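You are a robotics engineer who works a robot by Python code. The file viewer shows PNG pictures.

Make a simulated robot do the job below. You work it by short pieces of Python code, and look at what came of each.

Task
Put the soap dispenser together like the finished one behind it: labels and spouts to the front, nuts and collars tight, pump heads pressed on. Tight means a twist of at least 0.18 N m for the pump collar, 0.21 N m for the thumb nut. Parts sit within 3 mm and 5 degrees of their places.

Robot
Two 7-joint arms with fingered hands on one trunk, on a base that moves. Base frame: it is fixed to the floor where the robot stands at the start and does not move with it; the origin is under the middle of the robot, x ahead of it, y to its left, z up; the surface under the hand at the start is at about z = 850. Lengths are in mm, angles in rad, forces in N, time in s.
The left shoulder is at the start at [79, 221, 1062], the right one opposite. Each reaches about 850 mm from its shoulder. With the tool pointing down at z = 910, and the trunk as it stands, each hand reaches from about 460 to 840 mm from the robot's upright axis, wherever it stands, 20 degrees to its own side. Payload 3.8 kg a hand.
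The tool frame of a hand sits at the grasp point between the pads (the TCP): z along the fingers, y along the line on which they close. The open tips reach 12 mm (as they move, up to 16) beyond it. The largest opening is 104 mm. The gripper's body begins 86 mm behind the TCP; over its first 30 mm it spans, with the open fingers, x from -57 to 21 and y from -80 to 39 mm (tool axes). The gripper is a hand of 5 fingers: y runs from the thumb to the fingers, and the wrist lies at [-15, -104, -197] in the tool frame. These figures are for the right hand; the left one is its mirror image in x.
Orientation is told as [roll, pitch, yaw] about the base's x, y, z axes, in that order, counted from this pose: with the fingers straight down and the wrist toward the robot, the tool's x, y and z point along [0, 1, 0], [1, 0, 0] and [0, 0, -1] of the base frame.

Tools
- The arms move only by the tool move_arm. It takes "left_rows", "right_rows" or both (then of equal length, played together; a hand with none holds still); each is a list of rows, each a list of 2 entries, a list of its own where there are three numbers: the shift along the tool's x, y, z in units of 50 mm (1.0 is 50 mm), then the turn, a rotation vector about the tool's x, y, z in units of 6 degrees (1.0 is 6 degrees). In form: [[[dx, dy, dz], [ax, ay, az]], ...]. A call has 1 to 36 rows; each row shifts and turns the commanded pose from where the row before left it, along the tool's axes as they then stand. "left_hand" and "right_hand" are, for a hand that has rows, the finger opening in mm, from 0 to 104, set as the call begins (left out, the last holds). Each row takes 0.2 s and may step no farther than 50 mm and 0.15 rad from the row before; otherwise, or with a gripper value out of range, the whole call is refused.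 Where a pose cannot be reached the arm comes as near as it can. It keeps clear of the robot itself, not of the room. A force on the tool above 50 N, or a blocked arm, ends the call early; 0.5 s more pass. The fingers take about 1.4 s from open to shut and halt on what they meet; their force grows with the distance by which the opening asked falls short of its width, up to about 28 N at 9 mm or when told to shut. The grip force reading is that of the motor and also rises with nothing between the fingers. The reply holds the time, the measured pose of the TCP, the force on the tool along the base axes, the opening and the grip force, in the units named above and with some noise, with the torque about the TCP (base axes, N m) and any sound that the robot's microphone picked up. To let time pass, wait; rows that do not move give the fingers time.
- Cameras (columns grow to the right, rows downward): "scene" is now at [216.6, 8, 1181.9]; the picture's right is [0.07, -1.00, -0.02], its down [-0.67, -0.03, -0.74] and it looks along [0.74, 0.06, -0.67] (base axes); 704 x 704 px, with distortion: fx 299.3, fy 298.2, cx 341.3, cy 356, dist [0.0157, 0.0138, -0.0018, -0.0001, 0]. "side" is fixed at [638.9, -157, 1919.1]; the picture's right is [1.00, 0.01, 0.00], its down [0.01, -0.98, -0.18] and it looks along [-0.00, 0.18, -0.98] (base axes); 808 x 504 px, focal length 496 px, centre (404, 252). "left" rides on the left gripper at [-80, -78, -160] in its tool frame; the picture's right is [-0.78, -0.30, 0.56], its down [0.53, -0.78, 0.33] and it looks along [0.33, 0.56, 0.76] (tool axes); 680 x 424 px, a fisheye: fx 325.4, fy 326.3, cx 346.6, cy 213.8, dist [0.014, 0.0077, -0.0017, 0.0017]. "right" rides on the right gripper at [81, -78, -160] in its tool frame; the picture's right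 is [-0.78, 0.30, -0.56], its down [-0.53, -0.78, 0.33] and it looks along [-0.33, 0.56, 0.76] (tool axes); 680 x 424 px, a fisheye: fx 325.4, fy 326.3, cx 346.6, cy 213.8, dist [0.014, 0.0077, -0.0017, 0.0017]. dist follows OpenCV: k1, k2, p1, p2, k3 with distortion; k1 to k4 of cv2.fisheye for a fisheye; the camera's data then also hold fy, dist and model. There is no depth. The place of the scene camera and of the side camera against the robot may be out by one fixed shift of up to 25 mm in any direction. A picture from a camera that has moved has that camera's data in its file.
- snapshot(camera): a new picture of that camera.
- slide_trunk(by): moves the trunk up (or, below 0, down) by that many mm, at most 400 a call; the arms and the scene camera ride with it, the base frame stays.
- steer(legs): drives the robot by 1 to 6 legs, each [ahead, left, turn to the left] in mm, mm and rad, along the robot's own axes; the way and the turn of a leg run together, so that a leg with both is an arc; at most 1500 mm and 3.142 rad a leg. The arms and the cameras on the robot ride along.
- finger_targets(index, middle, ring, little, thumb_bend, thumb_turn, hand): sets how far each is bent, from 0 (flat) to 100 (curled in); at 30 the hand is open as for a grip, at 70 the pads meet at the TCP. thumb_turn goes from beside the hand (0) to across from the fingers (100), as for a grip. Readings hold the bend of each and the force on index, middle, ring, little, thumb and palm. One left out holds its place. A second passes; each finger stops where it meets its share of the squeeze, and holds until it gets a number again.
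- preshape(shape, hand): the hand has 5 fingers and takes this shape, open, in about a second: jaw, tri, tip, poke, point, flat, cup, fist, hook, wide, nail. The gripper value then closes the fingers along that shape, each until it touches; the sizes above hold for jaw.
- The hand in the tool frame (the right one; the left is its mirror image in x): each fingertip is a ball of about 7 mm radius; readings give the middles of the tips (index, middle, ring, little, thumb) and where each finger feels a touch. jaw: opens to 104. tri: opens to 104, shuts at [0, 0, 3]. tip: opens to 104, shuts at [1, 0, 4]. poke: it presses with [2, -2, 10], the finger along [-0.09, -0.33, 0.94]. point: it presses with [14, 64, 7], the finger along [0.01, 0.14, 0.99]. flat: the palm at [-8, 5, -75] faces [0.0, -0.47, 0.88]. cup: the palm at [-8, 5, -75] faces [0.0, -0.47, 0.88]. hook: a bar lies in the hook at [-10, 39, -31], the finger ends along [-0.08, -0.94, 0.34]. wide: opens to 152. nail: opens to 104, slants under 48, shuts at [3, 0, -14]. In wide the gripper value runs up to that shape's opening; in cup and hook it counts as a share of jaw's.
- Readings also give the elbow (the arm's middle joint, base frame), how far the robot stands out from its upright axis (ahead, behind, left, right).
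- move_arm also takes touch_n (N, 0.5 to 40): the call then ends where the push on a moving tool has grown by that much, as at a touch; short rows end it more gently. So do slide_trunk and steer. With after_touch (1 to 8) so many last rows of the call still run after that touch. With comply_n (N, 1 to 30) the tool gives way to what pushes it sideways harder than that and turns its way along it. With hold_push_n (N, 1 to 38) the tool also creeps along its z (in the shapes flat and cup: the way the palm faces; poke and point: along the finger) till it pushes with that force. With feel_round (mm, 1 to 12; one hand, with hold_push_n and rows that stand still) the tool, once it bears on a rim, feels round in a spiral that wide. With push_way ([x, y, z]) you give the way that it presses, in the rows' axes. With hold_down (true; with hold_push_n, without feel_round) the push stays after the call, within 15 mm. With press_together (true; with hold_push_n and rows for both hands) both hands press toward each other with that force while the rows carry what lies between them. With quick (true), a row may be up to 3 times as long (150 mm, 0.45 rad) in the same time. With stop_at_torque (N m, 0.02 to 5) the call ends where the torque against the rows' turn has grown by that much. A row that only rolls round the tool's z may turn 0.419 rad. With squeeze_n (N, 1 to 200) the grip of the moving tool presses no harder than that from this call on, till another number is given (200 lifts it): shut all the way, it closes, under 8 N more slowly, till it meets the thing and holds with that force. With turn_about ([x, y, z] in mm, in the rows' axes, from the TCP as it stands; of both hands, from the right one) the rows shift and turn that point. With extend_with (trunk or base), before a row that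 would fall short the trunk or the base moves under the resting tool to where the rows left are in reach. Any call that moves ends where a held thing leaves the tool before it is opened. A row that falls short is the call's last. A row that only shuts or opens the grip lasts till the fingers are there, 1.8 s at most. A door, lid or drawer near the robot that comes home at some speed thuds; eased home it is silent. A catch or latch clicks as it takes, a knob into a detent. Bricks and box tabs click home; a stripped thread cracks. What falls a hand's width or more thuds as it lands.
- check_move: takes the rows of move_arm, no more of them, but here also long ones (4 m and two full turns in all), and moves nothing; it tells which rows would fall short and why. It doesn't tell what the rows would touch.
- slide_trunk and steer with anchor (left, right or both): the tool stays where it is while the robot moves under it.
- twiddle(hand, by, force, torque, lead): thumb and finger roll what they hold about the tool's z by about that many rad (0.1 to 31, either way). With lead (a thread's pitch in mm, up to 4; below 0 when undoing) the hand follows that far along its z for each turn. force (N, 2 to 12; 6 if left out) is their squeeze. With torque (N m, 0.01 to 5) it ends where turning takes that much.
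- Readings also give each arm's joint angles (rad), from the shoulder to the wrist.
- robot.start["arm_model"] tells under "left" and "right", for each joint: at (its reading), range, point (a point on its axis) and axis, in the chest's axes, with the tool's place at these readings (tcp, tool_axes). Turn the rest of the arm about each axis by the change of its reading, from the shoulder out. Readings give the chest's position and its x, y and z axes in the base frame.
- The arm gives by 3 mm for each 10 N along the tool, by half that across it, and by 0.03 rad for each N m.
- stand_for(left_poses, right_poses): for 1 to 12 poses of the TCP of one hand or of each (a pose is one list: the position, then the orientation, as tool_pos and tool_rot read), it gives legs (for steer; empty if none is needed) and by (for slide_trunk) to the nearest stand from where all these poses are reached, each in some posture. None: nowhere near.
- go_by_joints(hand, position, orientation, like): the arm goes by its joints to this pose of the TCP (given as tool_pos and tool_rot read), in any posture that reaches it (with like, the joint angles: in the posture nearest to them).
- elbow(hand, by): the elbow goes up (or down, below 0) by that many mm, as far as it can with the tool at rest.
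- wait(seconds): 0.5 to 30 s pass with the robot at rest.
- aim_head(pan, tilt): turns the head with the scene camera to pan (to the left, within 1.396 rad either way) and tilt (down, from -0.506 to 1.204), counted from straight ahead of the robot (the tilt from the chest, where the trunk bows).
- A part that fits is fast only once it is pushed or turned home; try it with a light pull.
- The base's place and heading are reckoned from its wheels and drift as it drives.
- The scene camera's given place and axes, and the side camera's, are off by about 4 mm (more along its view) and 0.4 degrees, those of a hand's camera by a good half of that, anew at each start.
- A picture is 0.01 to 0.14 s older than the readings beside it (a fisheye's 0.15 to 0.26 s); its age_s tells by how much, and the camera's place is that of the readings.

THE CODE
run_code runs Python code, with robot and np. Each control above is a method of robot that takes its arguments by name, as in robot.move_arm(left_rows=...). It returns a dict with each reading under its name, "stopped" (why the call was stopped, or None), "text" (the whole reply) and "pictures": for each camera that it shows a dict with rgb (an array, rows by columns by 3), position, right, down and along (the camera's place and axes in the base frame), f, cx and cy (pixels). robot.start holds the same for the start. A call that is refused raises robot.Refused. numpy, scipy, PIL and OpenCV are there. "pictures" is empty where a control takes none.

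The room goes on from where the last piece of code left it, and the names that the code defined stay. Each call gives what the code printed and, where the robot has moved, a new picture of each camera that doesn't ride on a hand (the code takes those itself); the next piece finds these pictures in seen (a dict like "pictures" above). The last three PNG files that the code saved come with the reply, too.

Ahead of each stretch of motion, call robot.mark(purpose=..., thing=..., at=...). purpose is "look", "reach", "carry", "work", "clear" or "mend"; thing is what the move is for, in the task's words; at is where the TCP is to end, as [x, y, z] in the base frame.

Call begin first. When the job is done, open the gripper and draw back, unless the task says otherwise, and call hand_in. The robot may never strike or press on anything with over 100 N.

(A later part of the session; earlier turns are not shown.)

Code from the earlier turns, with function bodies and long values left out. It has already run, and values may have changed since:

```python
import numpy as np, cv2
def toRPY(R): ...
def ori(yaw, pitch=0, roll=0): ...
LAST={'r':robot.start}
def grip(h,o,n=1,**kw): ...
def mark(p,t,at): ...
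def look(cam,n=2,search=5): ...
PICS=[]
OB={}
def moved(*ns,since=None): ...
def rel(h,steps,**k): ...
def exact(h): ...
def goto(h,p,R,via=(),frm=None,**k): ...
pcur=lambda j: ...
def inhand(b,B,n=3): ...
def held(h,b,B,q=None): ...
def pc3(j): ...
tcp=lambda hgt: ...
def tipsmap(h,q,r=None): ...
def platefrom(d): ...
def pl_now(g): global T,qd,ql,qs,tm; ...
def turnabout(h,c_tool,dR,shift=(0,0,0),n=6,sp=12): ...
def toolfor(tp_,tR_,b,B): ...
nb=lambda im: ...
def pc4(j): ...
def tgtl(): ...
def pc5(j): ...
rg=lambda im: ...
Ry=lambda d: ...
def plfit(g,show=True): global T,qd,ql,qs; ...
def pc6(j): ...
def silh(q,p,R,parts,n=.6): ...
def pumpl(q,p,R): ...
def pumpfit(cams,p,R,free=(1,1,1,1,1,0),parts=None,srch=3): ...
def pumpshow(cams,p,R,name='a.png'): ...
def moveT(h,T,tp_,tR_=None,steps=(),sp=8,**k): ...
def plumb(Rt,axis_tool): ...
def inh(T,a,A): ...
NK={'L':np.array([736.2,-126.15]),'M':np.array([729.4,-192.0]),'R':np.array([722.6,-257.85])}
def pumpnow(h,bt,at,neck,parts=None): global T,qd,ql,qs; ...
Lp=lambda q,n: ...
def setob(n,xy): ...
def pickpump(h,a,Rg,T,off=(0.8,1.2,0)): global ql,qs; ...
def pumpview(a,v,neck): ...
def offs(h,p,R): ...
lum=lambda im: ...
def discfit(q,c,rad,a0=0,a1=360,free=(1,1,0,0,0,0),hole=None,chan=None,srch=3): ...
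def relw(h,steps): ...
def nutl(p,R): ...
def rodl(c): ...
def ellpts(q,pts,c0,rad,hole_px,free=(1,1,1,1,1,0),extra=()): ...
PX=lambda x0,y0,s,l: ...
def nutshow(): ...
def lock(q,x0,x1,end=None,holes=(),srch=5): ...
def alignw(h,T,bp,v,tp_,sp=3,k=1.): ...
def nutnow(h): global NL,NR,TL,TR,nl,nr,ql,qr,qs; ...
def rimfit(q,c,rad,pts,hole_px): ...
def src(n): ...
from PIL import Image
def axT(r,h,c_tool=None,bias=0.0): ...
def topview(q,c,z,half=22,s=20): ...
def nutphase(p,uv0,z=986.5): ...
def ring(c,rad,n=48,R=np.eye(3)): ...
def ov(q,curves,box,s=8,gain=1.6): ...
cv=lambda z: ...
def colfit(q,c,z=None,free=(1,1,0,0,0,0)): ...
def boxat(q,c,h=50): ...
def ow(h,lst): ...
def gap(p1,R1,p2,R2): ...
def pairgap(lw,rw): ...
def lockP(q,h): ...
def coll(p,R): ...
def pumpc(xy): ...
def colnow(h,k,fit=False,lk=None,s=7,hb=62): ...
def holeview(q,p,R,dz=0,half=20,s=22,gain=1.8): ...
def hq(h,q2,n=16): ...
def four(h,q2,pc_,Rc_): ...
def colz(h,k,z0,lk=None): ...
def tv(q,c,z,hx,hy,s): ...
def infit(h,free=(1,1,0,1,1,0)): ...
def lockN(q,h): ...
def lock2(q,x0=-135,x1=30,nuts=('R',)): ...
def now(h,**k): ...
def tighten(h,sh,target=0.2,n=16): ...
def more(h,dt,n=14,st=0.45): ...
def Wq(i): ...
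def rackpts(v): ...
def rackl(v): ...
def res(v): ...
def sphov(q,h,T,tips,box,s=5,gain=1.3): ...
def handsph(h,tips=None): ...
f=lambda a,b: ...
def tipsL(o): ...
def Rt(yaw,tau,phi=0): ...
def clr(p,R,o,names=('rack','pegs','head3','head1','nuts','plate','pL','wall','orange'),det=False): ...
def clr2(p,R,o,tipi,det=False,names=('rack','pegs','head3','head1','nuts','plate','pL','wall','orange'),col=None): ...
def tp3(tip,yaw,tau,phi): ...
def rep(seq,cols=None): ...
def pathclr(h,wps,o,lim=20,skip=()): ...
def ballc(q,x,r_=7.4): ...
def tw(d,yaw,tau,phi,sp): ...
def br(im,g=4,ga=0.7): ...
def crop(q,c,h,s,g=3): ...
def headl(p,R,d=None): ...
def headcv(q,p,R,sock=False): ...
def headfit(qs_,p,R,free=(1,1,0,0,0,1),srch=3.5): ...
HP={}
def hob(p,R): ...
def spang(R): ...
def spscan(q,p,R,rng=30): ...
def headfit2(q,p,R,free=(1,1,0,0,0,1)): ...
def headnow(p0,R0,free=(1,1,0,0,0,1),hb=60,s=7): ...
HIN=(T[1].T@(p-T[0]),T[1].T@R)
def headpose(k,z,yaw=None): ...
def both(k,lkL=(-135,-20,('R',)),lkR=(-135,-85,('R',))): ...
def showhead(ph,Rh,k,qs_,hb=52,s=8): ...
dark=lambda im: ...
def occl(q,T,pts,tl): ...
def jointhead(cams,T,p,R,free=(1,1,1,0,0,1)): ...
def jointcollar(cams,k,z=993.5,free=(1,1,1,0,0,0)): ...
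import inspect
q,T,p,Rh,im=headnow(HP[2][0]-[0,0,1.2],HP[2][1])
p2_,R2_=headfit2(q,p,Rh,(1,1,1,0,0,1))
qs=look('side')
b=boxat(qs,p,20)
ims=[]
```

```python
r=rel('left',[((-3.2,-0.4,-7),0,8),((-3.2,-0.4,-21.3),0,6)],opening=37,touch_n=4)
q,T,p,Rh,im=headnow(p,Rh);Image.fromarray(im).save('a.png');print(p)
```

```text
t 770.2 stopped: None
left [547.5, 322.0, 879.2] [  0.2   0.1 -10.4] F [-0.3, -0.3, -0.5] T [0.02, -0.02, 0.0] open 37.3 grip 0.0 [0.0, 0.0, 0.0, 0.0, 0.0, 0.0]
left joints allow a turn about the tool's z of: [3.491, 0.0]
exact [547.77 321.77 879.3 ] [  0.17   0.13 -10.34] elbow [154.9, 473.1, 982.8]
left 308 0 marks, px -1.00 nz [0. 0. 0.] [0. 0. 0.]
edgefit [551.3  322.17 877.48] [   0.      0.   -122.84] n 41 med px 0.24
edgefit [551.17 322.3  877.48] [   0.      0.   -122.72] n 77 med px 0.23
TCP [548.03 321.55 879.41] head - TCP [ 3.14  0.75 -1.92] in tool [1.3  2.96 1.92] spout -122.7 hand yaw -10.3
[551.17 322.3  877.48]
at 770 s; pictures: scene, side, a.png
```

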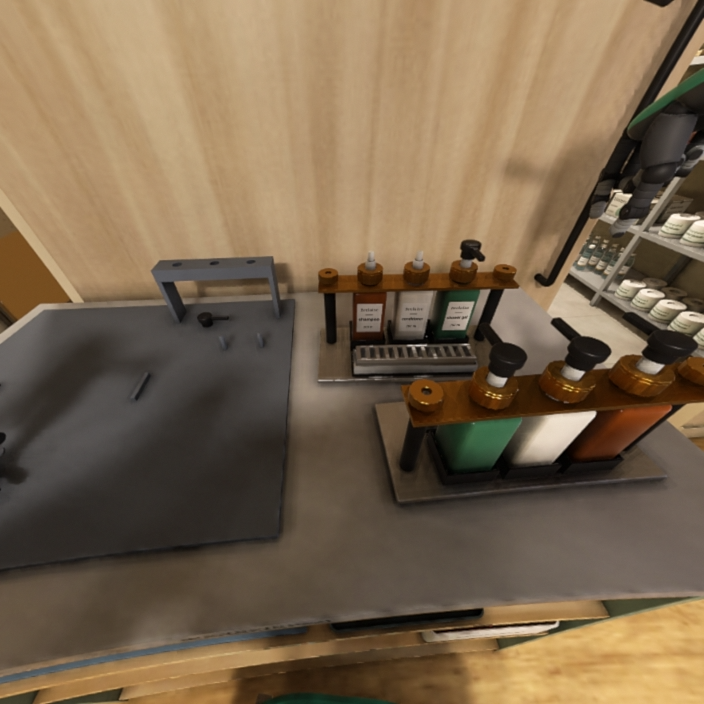

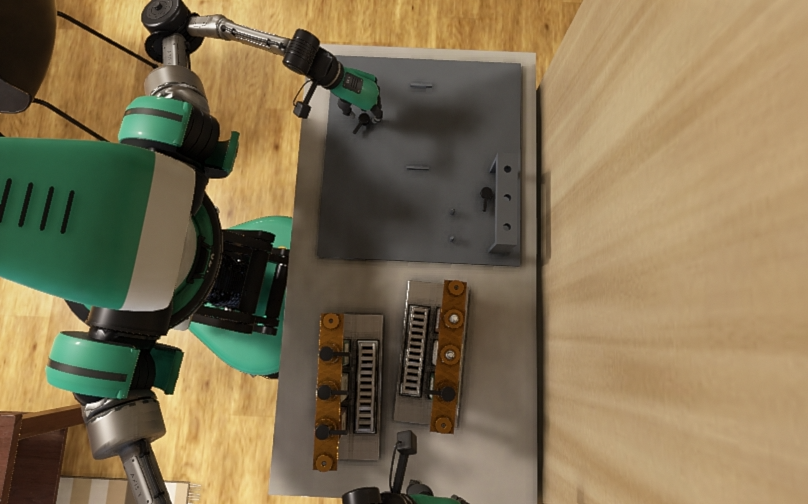

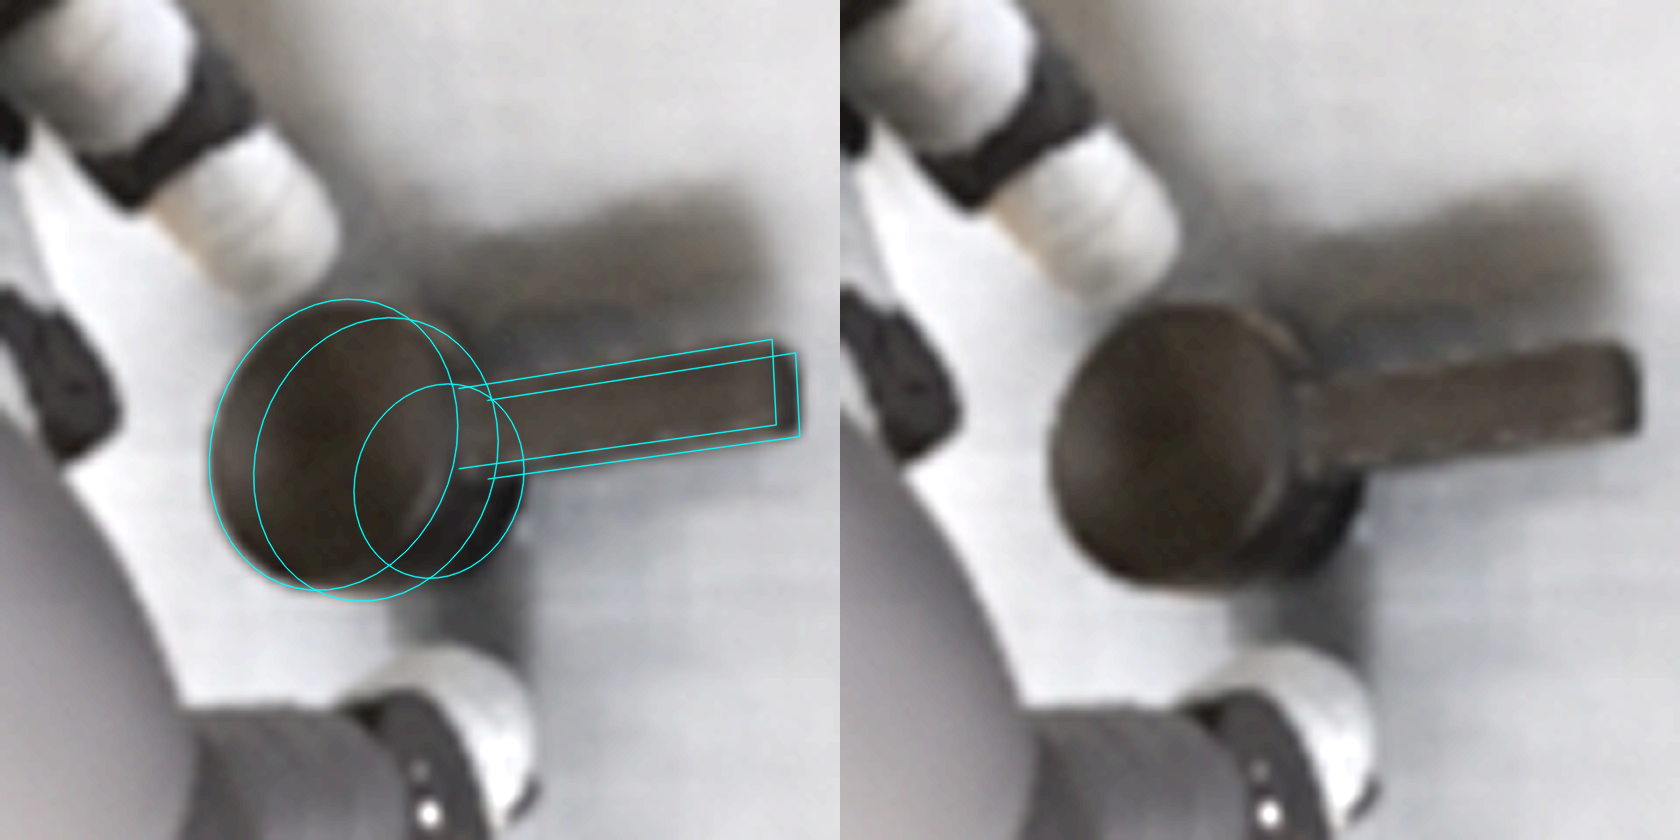

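```python
r=rel('left',[((2.7,1.0,-1.7),0,3)],touch_n=4)
q,T,p,Rh,im=headnow(p,Rh);Image.fromarray(im).save('a.png');print(p)
```

```text
t 771.1 stopped: None
left [551.3, 323.4, 877.9] [  0.1   0.1 -10.4] F [0.2, 0.0, 0.5] T [-0.04, 0.0, 0.01] open 37.3 grip 0.0 [0.1, 0.0, 0.1, 0.0, 0.0, 0.0]
left joints allow a turn about the tool's z of: [3.491, 0.0]
exact [551.24 322.65 877.95] [  0.13   0.11 -10.31] elbow [158.8, 473.0, 981.9]
left 309 0 marks, px -1.00 nz [0. 0. 0.] [0. 0. 0.]
edgefit [550.9  321.26 877.48] [   0.      0.   -122.72] n 43 med px 0.33
edgefit [550.92 321.24 877.48] [   0.      0.   -122.17] n 80 med px 0.19
TCP [551.19 321.89 878.  ] head - TCP [-0.27 -0.66 -0.51] in tool [-0.69 -0.14  0.51] spout -122.2 hand yaw -10.3
[550.92 321.24 877.48]
at 771 s; pictures: scene, side, a.png
```

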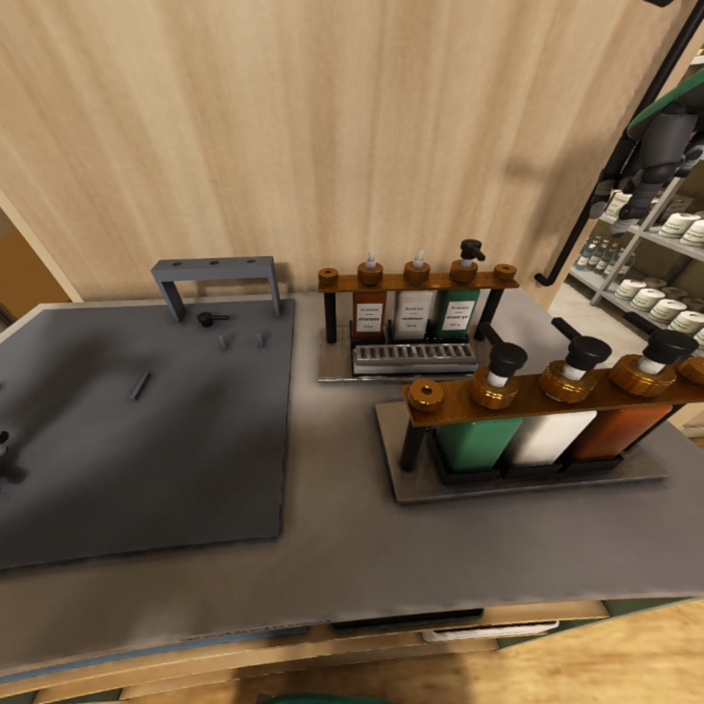

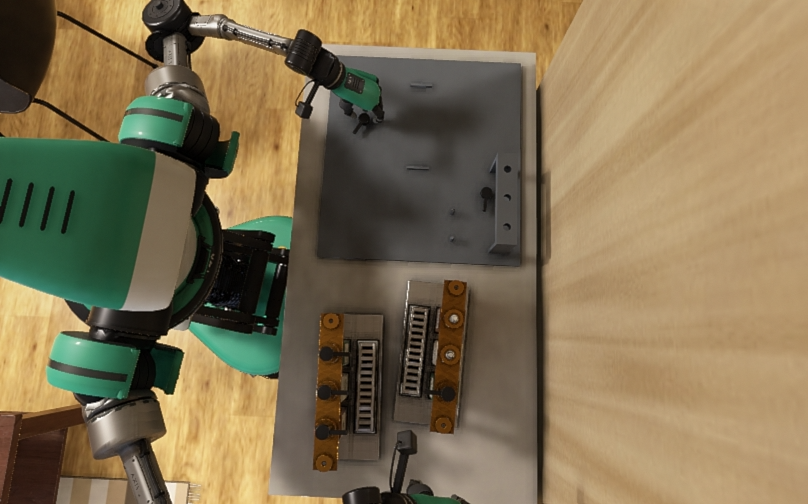

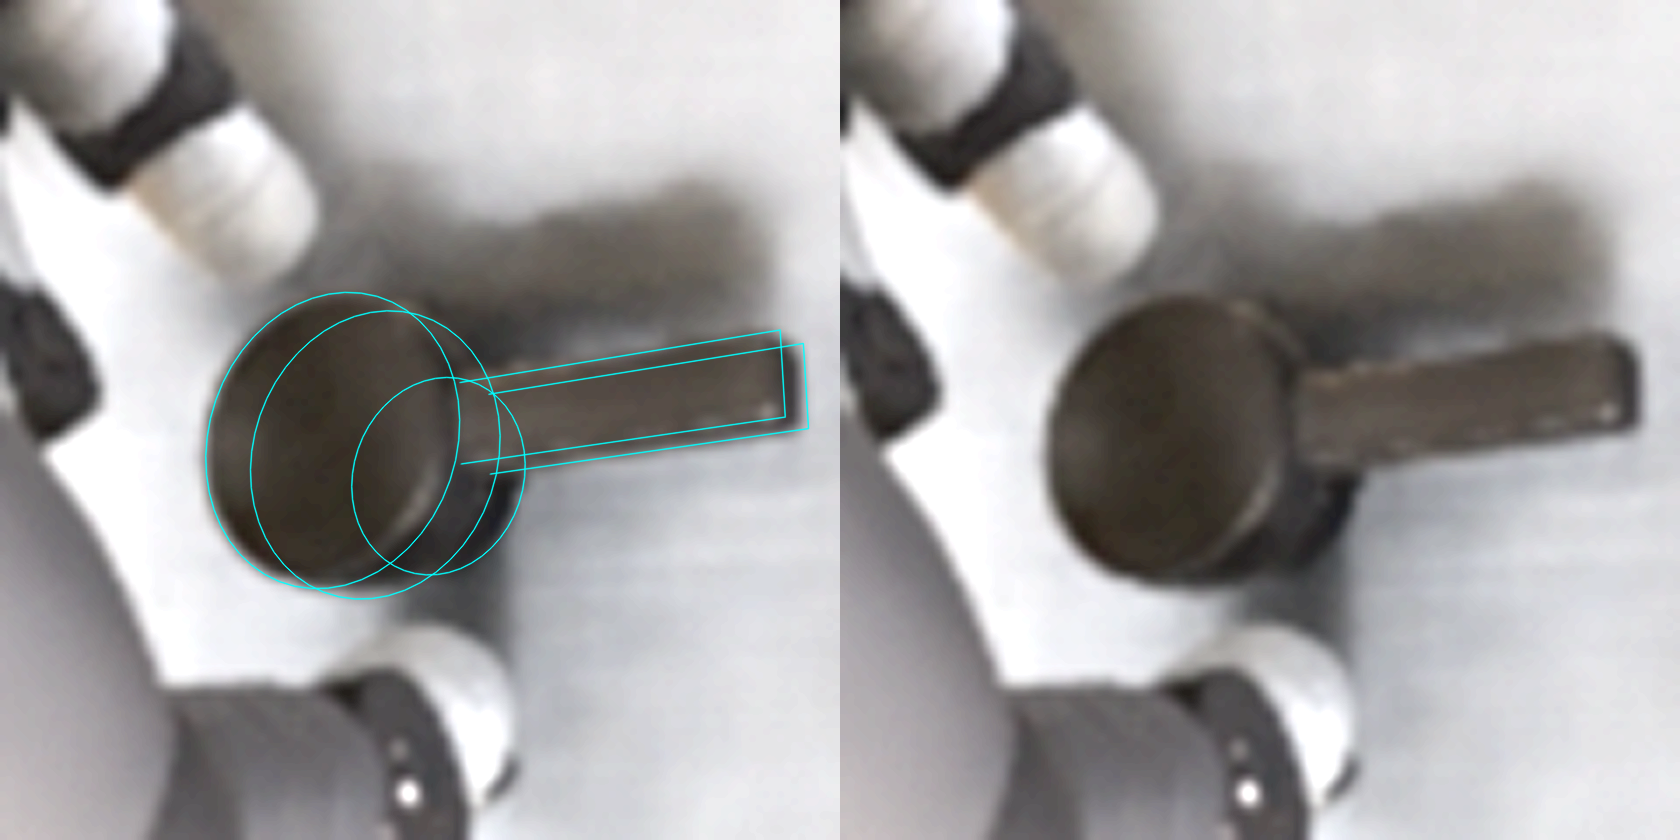

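```python
r=grip('left',0,n=2,squeeze_n=6)
q,T,p,Rh,im=headnow(p,Rh);Image.fromarray(im).save('a.png');print(p,LAST['r']['left_fingertips'])
```

```text
t 772.8 stopped: None
left [551.2, 323.4, 877.9] [  0.2   0.1 -10.4] F [0.8, 0.1, 0.1] T [0.0, 0.02, 0.0] open 21.3 grip 6.1 [5.3, 0.0, 0.1, 0.0, 5.1, 0.0]
left joints allow a turn about the tool's z of: [3.491, 0.0]
left 310 0 marks, px -1.00 nz [0. 0. 0.] [0. 0. 0.]
edgefit [550.4  321.06 877.48] [   0.      0.   -122.17] n 43 med px 0.2
edgefit [550.38 321.07 877.48] [   0.     0.  -123.7] n 80 med px 0.18
TCP [551.01 321.97 878.04] head - TCP [-0.63 -0.9  -0.56] in tool [-1.   -0.46  0.56] spout -123.7 hand yaw -10.2
[550.38 321.07 877.48] [[0.0, 17.0, 4.2], [7.7, -2.8, -53.5], [25.2, -6.8, -62.5], [36.3, -6.9, -66.3], [0.0, -18.7, 1.9]]
at 773 s; pictures: scene, side, a.png
```

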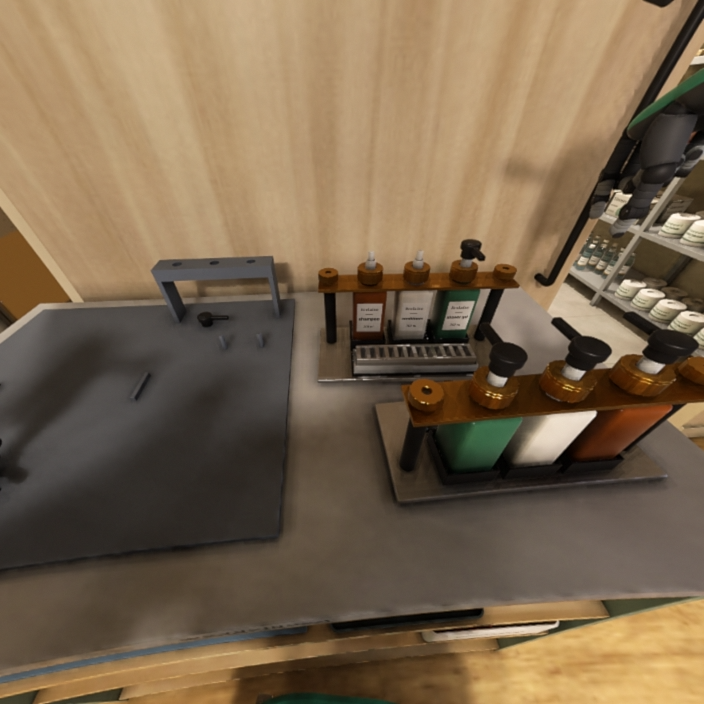

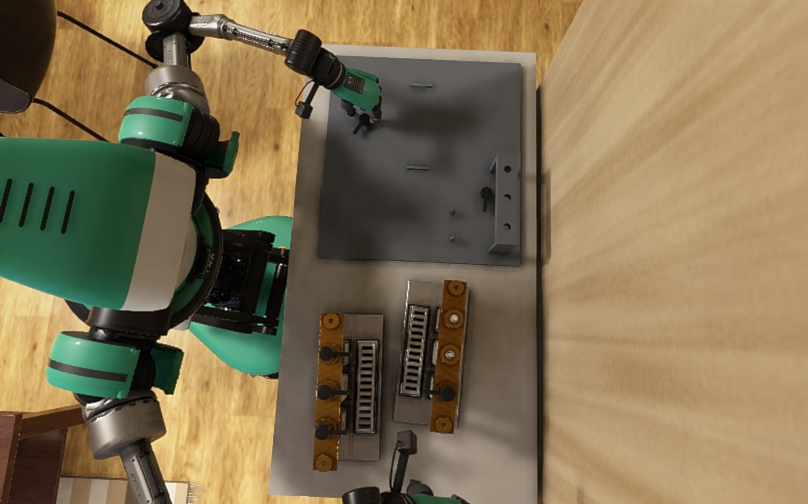

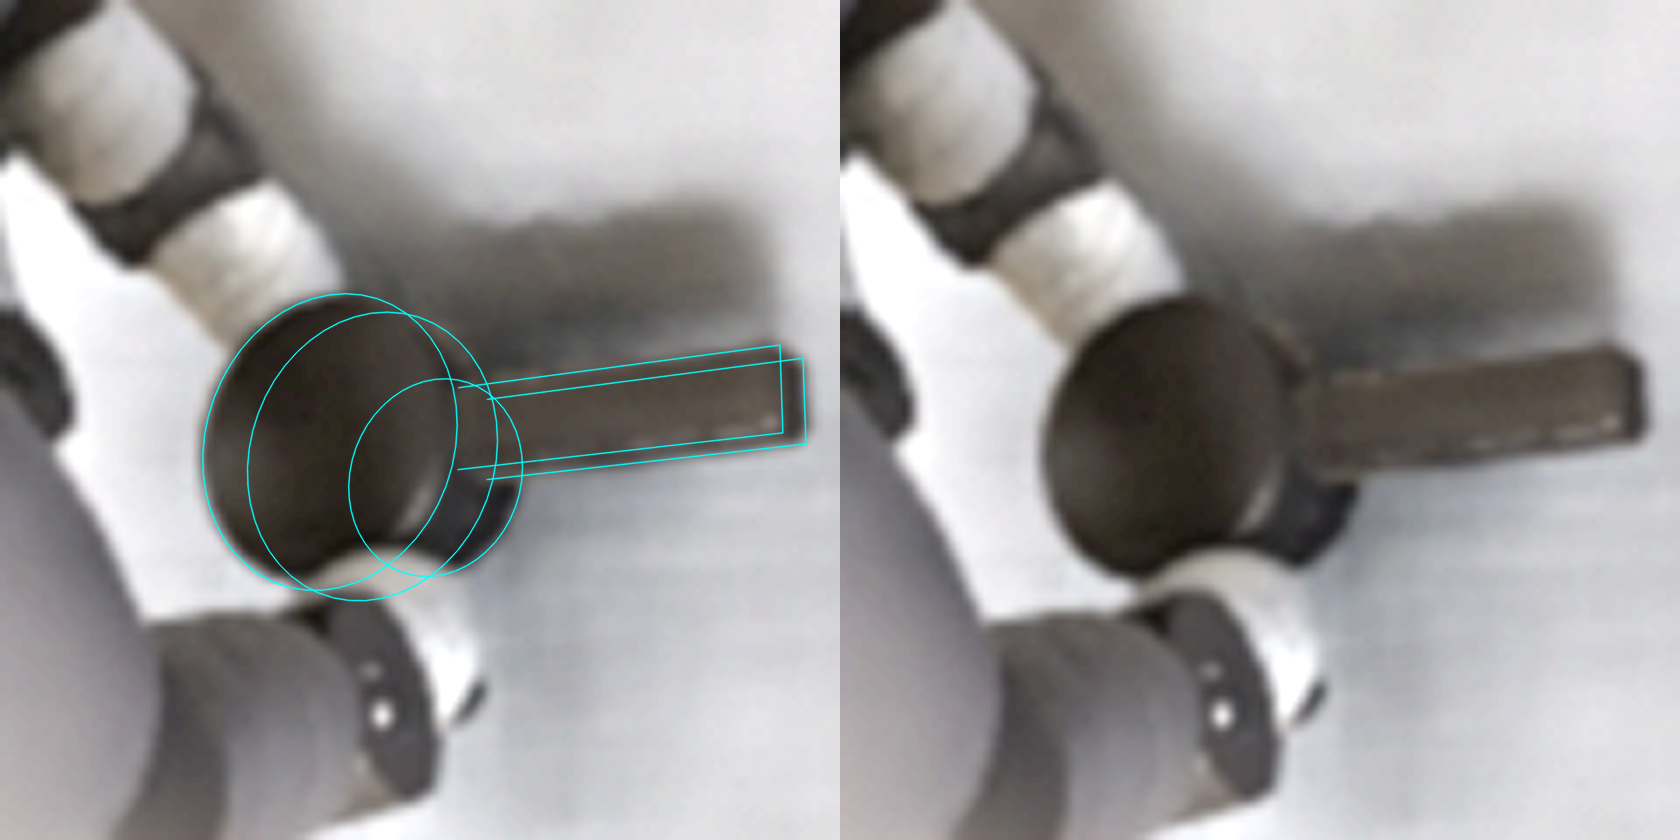

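```python
HIN=(T[1].T@(p-T[0]),T[1].T@Rh);moved('head2');OB.pop('head2')
P,R=headpose('M',1044);print(P,np.degrees(toRPY(R)))
mark('carry','pump head',[*NK['M'],1021])
pe,Re=exact('left')
via=[(pe+[0,0,35],Re,14),((605,170,1025),ori(-28)),((705,-110,1062),ori(-62)),(P+[0,0,14],R)]
pathclr('left',ow('left',[v[:2] for v in via]+[(P,R)]),22,lim=22)
r=goto('left',P,R,via=via,sp=8)
ql,qr,qs,T=both('M',(-135,-15,('R',)),(-138,-90,('R',)))
ph,Rh=T[0]+T[1]@HIN[0],T[1]@HIN[1];print('by hand',ph-np.r_[NK['M'],0],spang(Rh))
for cams in ([ql],[qr],[ql,qr]):
    pj,Rj=jointhead(cams,T,ph,Rh,free=(1,1,len(cams)>1,0,0,1));print(pj-np.r_[NK['M'],0],spang(Rj))
showhead(pj,Rj,'M',[ql,qr,qs])
```

```text
[ 730.49 -192.14 1044.56] [  0.17   0.15 -72.4 ]
15 [ 730. -192. 1043.] {'pM': (20.4, 26)}
t 777.5 stopped: None
left [729.7, -193.4, 1043.5] [  0.1  -0.1 -72.1] F [0.0, -0.4, 0.2] T [0.0, 0.02, -0.01] open 20.2 grip 6.5 [5.3, 0.0, 0.1, 0.0, 5.3, 0.0]
left joints allow a turn about the tool's z of: [0.349, -1.745]
exact [ 729.91 -192.57 1043.66] [  0.1   -0.07 -72.15] elbow [514.6, 159.8, 1154.9]
left 311 4 marks, px 0.42 nz [-0.93 -1.12  0.01] [-0.05  0.04  0.07]
right 312 4 marks, px 1.64 nz [-0.    0.55  0.67] [ 0.02 -0.    0.02]
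scene 313 10 marks, px 0.57 nz [-0.35 -0.34 -0.26] [ 0.01 -0.04 -0.  ]
edgefit [ 728.69 -190.8   972.  ] [ 0.    0.   84.15] n 87 med px 0.16
edgefit [ 728.92 -192.02  972.  ] [ 0.    0.   84.15] n 95 med px 0.16
by hand [  -0.74   -2.23 1043.25] 174.40658237764123
edgefit [ 728.67 -194.58 1043.25] [  0.22   0.01 174.35] n 65 med px 0.24
[  -0.73   -2.58 1043.25] 174.35185418850747
Traceback (most recent call last):
  File "code244", line 11, in <module>
    pj,Rj=jointhead(cams,T,ph,Rh,free=(1,1,len(cams)>1,0,0,1));print(pj-np.r_[NK['M'],0],spang(Rj))
          ~~~~~~~~~^^^^^^^^^^^^^^^^^^^^^^^^^^^^^^^^^^^^^^^^^^^
  File "code228", line 21, in jointhead
    return edgefit(cams,p,R,lambda j:cv[j],free=free,chan=dark,srch=3,it=6)
  File "code94", line 26, in edgefit
    s_=least_squares(res,np.zeros(fr.sum()),loss='cauchy',f_scale=.4);p,R=un(s_.x);srch=max(1.75,srch*.7)
  File "code94", line 22, in res
    a,b=un(v);X=Bs@b.T+a;e=np.zeros(len(X))
                ~~^~~~
ValueError: matmul: Input operand 1 has a mismatch in its core dimension 0, with gufunc signature (n?,k),(k,m?)->(n?,m?) (size 3 is different from 0)
at 777 s; pictures: scene, side
```

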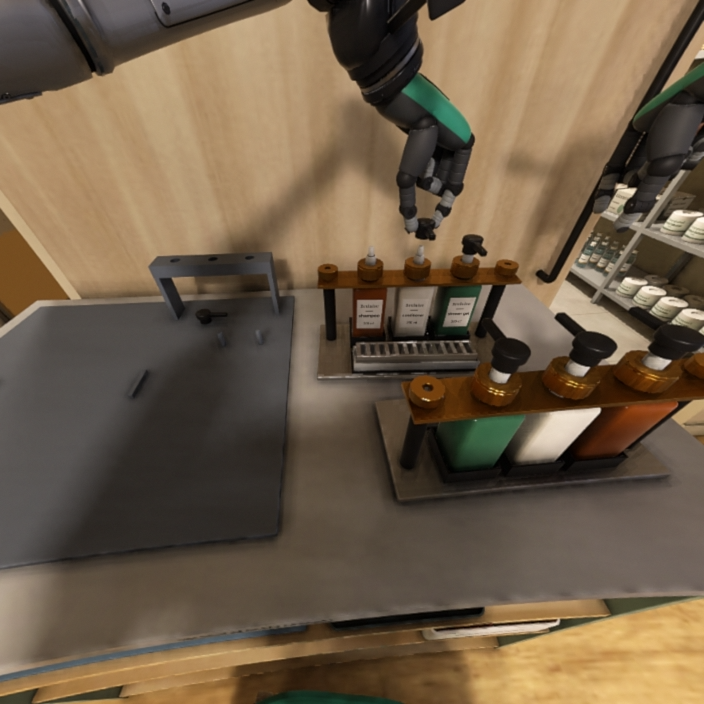

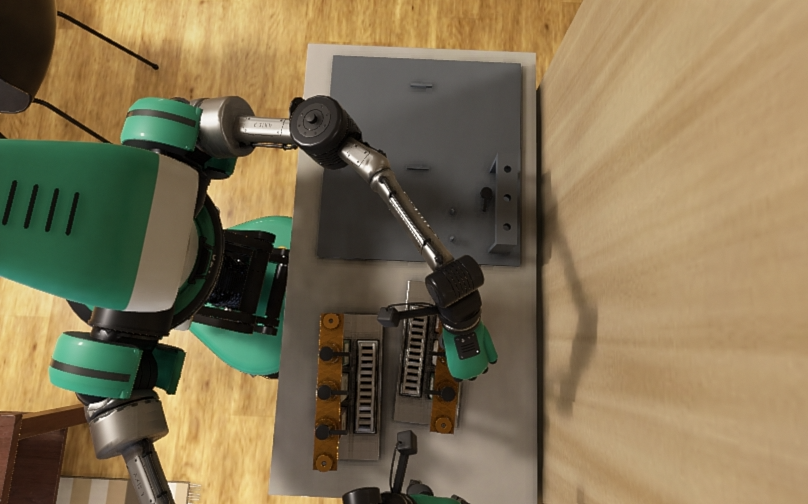

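```python
showhead(pj,Rj,'M',[ql,qr,qs])
Image.fromarray(np.vstack([ql['rgb'],qr['rgb']]).astype(np.uint8)).resize((1020,1272)).save('b.png')
```

```text
at 777 s; pictures: a.png, b.png
```

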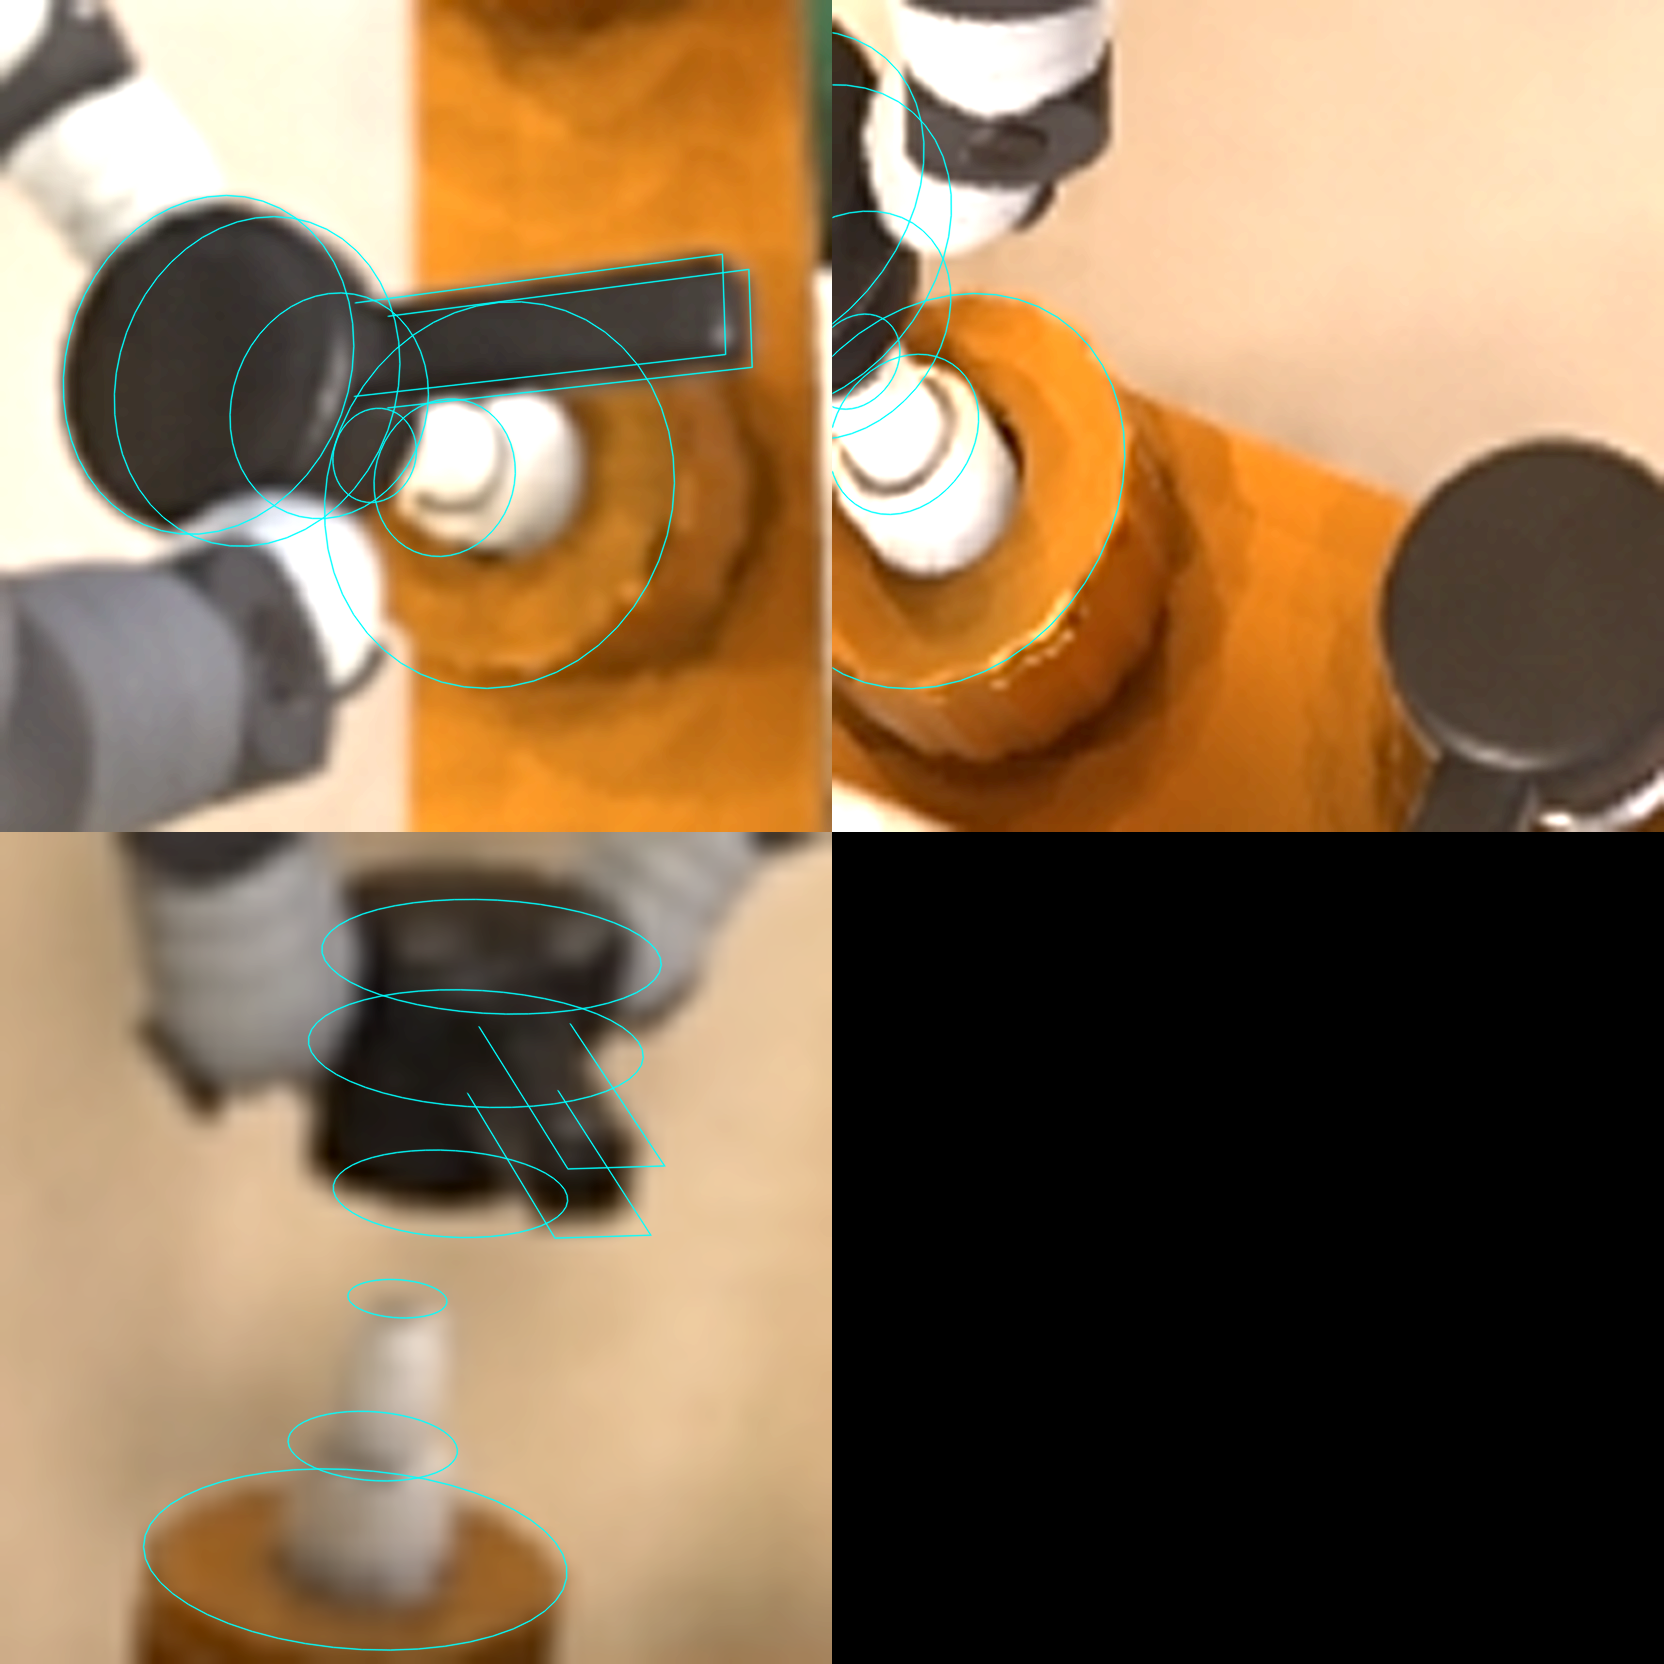

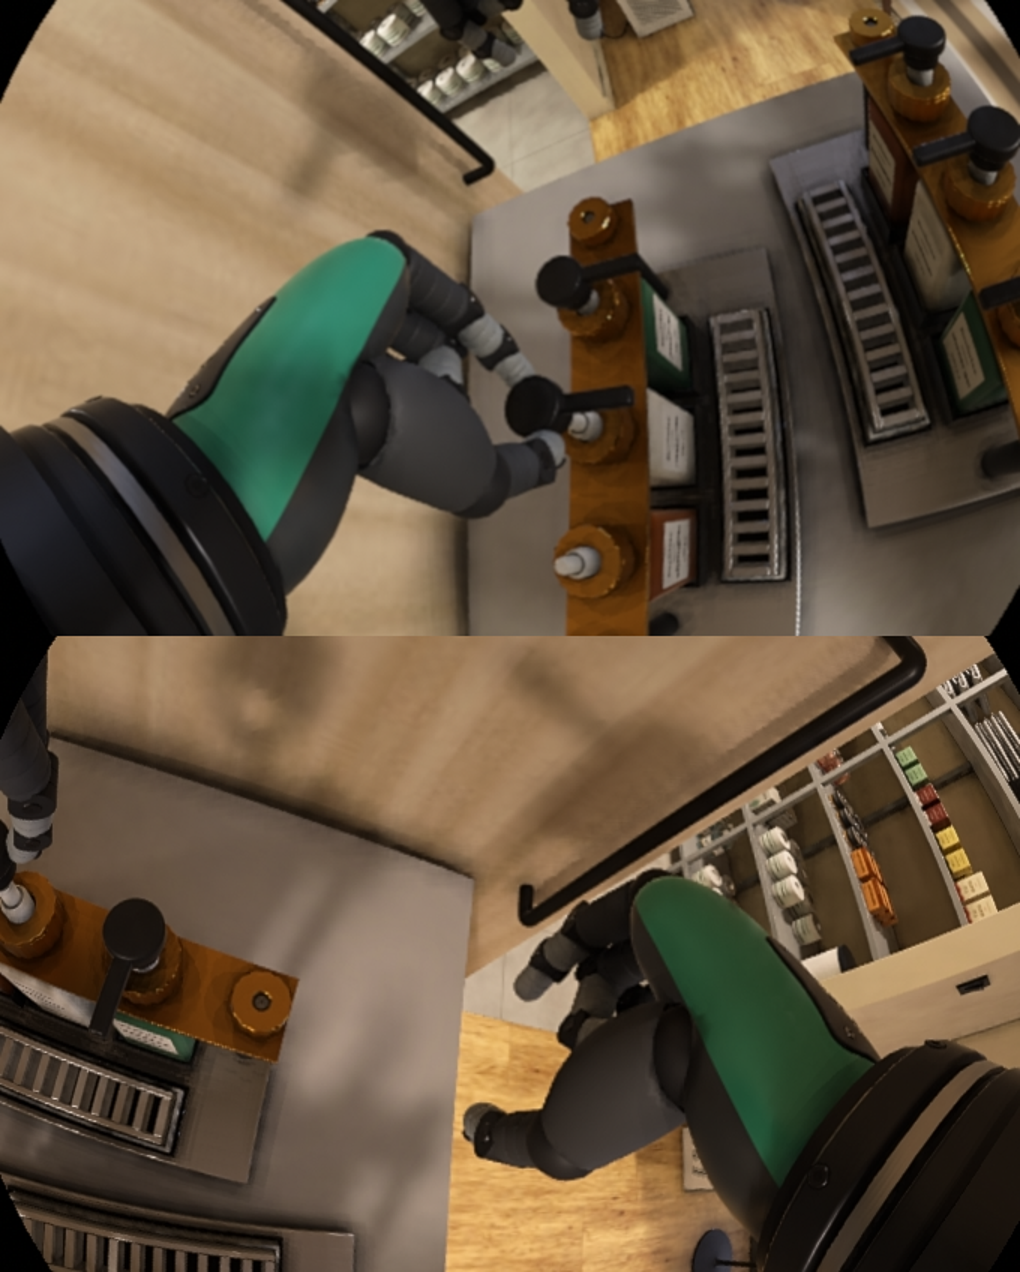

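```python
r=rel('left',[((0.2,0.6,-7),0,4)],touch_n=3)
ql,qr,qs,T=both('M',(-135,-15,('R',)),(-138,-90,('R',)))
ph,Rh=T[0]+T[1]@HIN[0],T[1]@HIN[1];print('by hand',ph-np.r_[NK['M'],0],spang(Rh))
pj,Rj=jointhead([ql],T,ph,Rh,free=(1,1,0,0,0,1));print(pj-np.r_[NK['M'],0],spang(Rj))
qs=hq('scene',qs,6)
showhead(pj,Rj,'M',[ql,qr,qs])
```

```text
t 778.9 stopped: None
left [730.3, -190.7, 1036.8] [  0.1  -0.1 -72.1] F [0.6, -0.6, -0.3] T [-0.02, 0.0, 0.05] open 20.2 grip 6.0 [5.4, 0.1, 0.0, 0.0, 5.2, 0.1]
left joints allow a turn about the tool's z of: [0.349, -1.745]
exact [ 730.73 -190.69 1036.25] [  0.09  -0.1  -72.13] elbow [518.9, 164.3, 1155.7]
left 314 4 marks, px 0.67 nz [-1.09  0.67  0.01] [0.05 0.04 0.02]
right 315 4 marks, px 1.72 nz [0.71 0.5  0.76] [ 0.02 -0.03  0.01]
scene 316 10 marks, px 0.54 nz [-0.45  0.11 -0.03] [ 0.03 -0.01 -0.04]
edgefit [ 729.74 -190.82  972.  ] [ 0.    0.   84.15] n 81 med px 0.13
edgefit [ 729.62 -191.98  972.  ] [ 0.    0.   84.15] n 95 med px 0.13
by hand [  -0.96    0.81 1035.03] 174.37333129852158
edgefit [ 728.45 -191.6  1035.03] [  0.19   0.01 174.36] n 65 med px 0.23
[  -0.95    0.4  1035.03] 174.3570199164714
at 779 s; pictures: scene, side, a.png
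```

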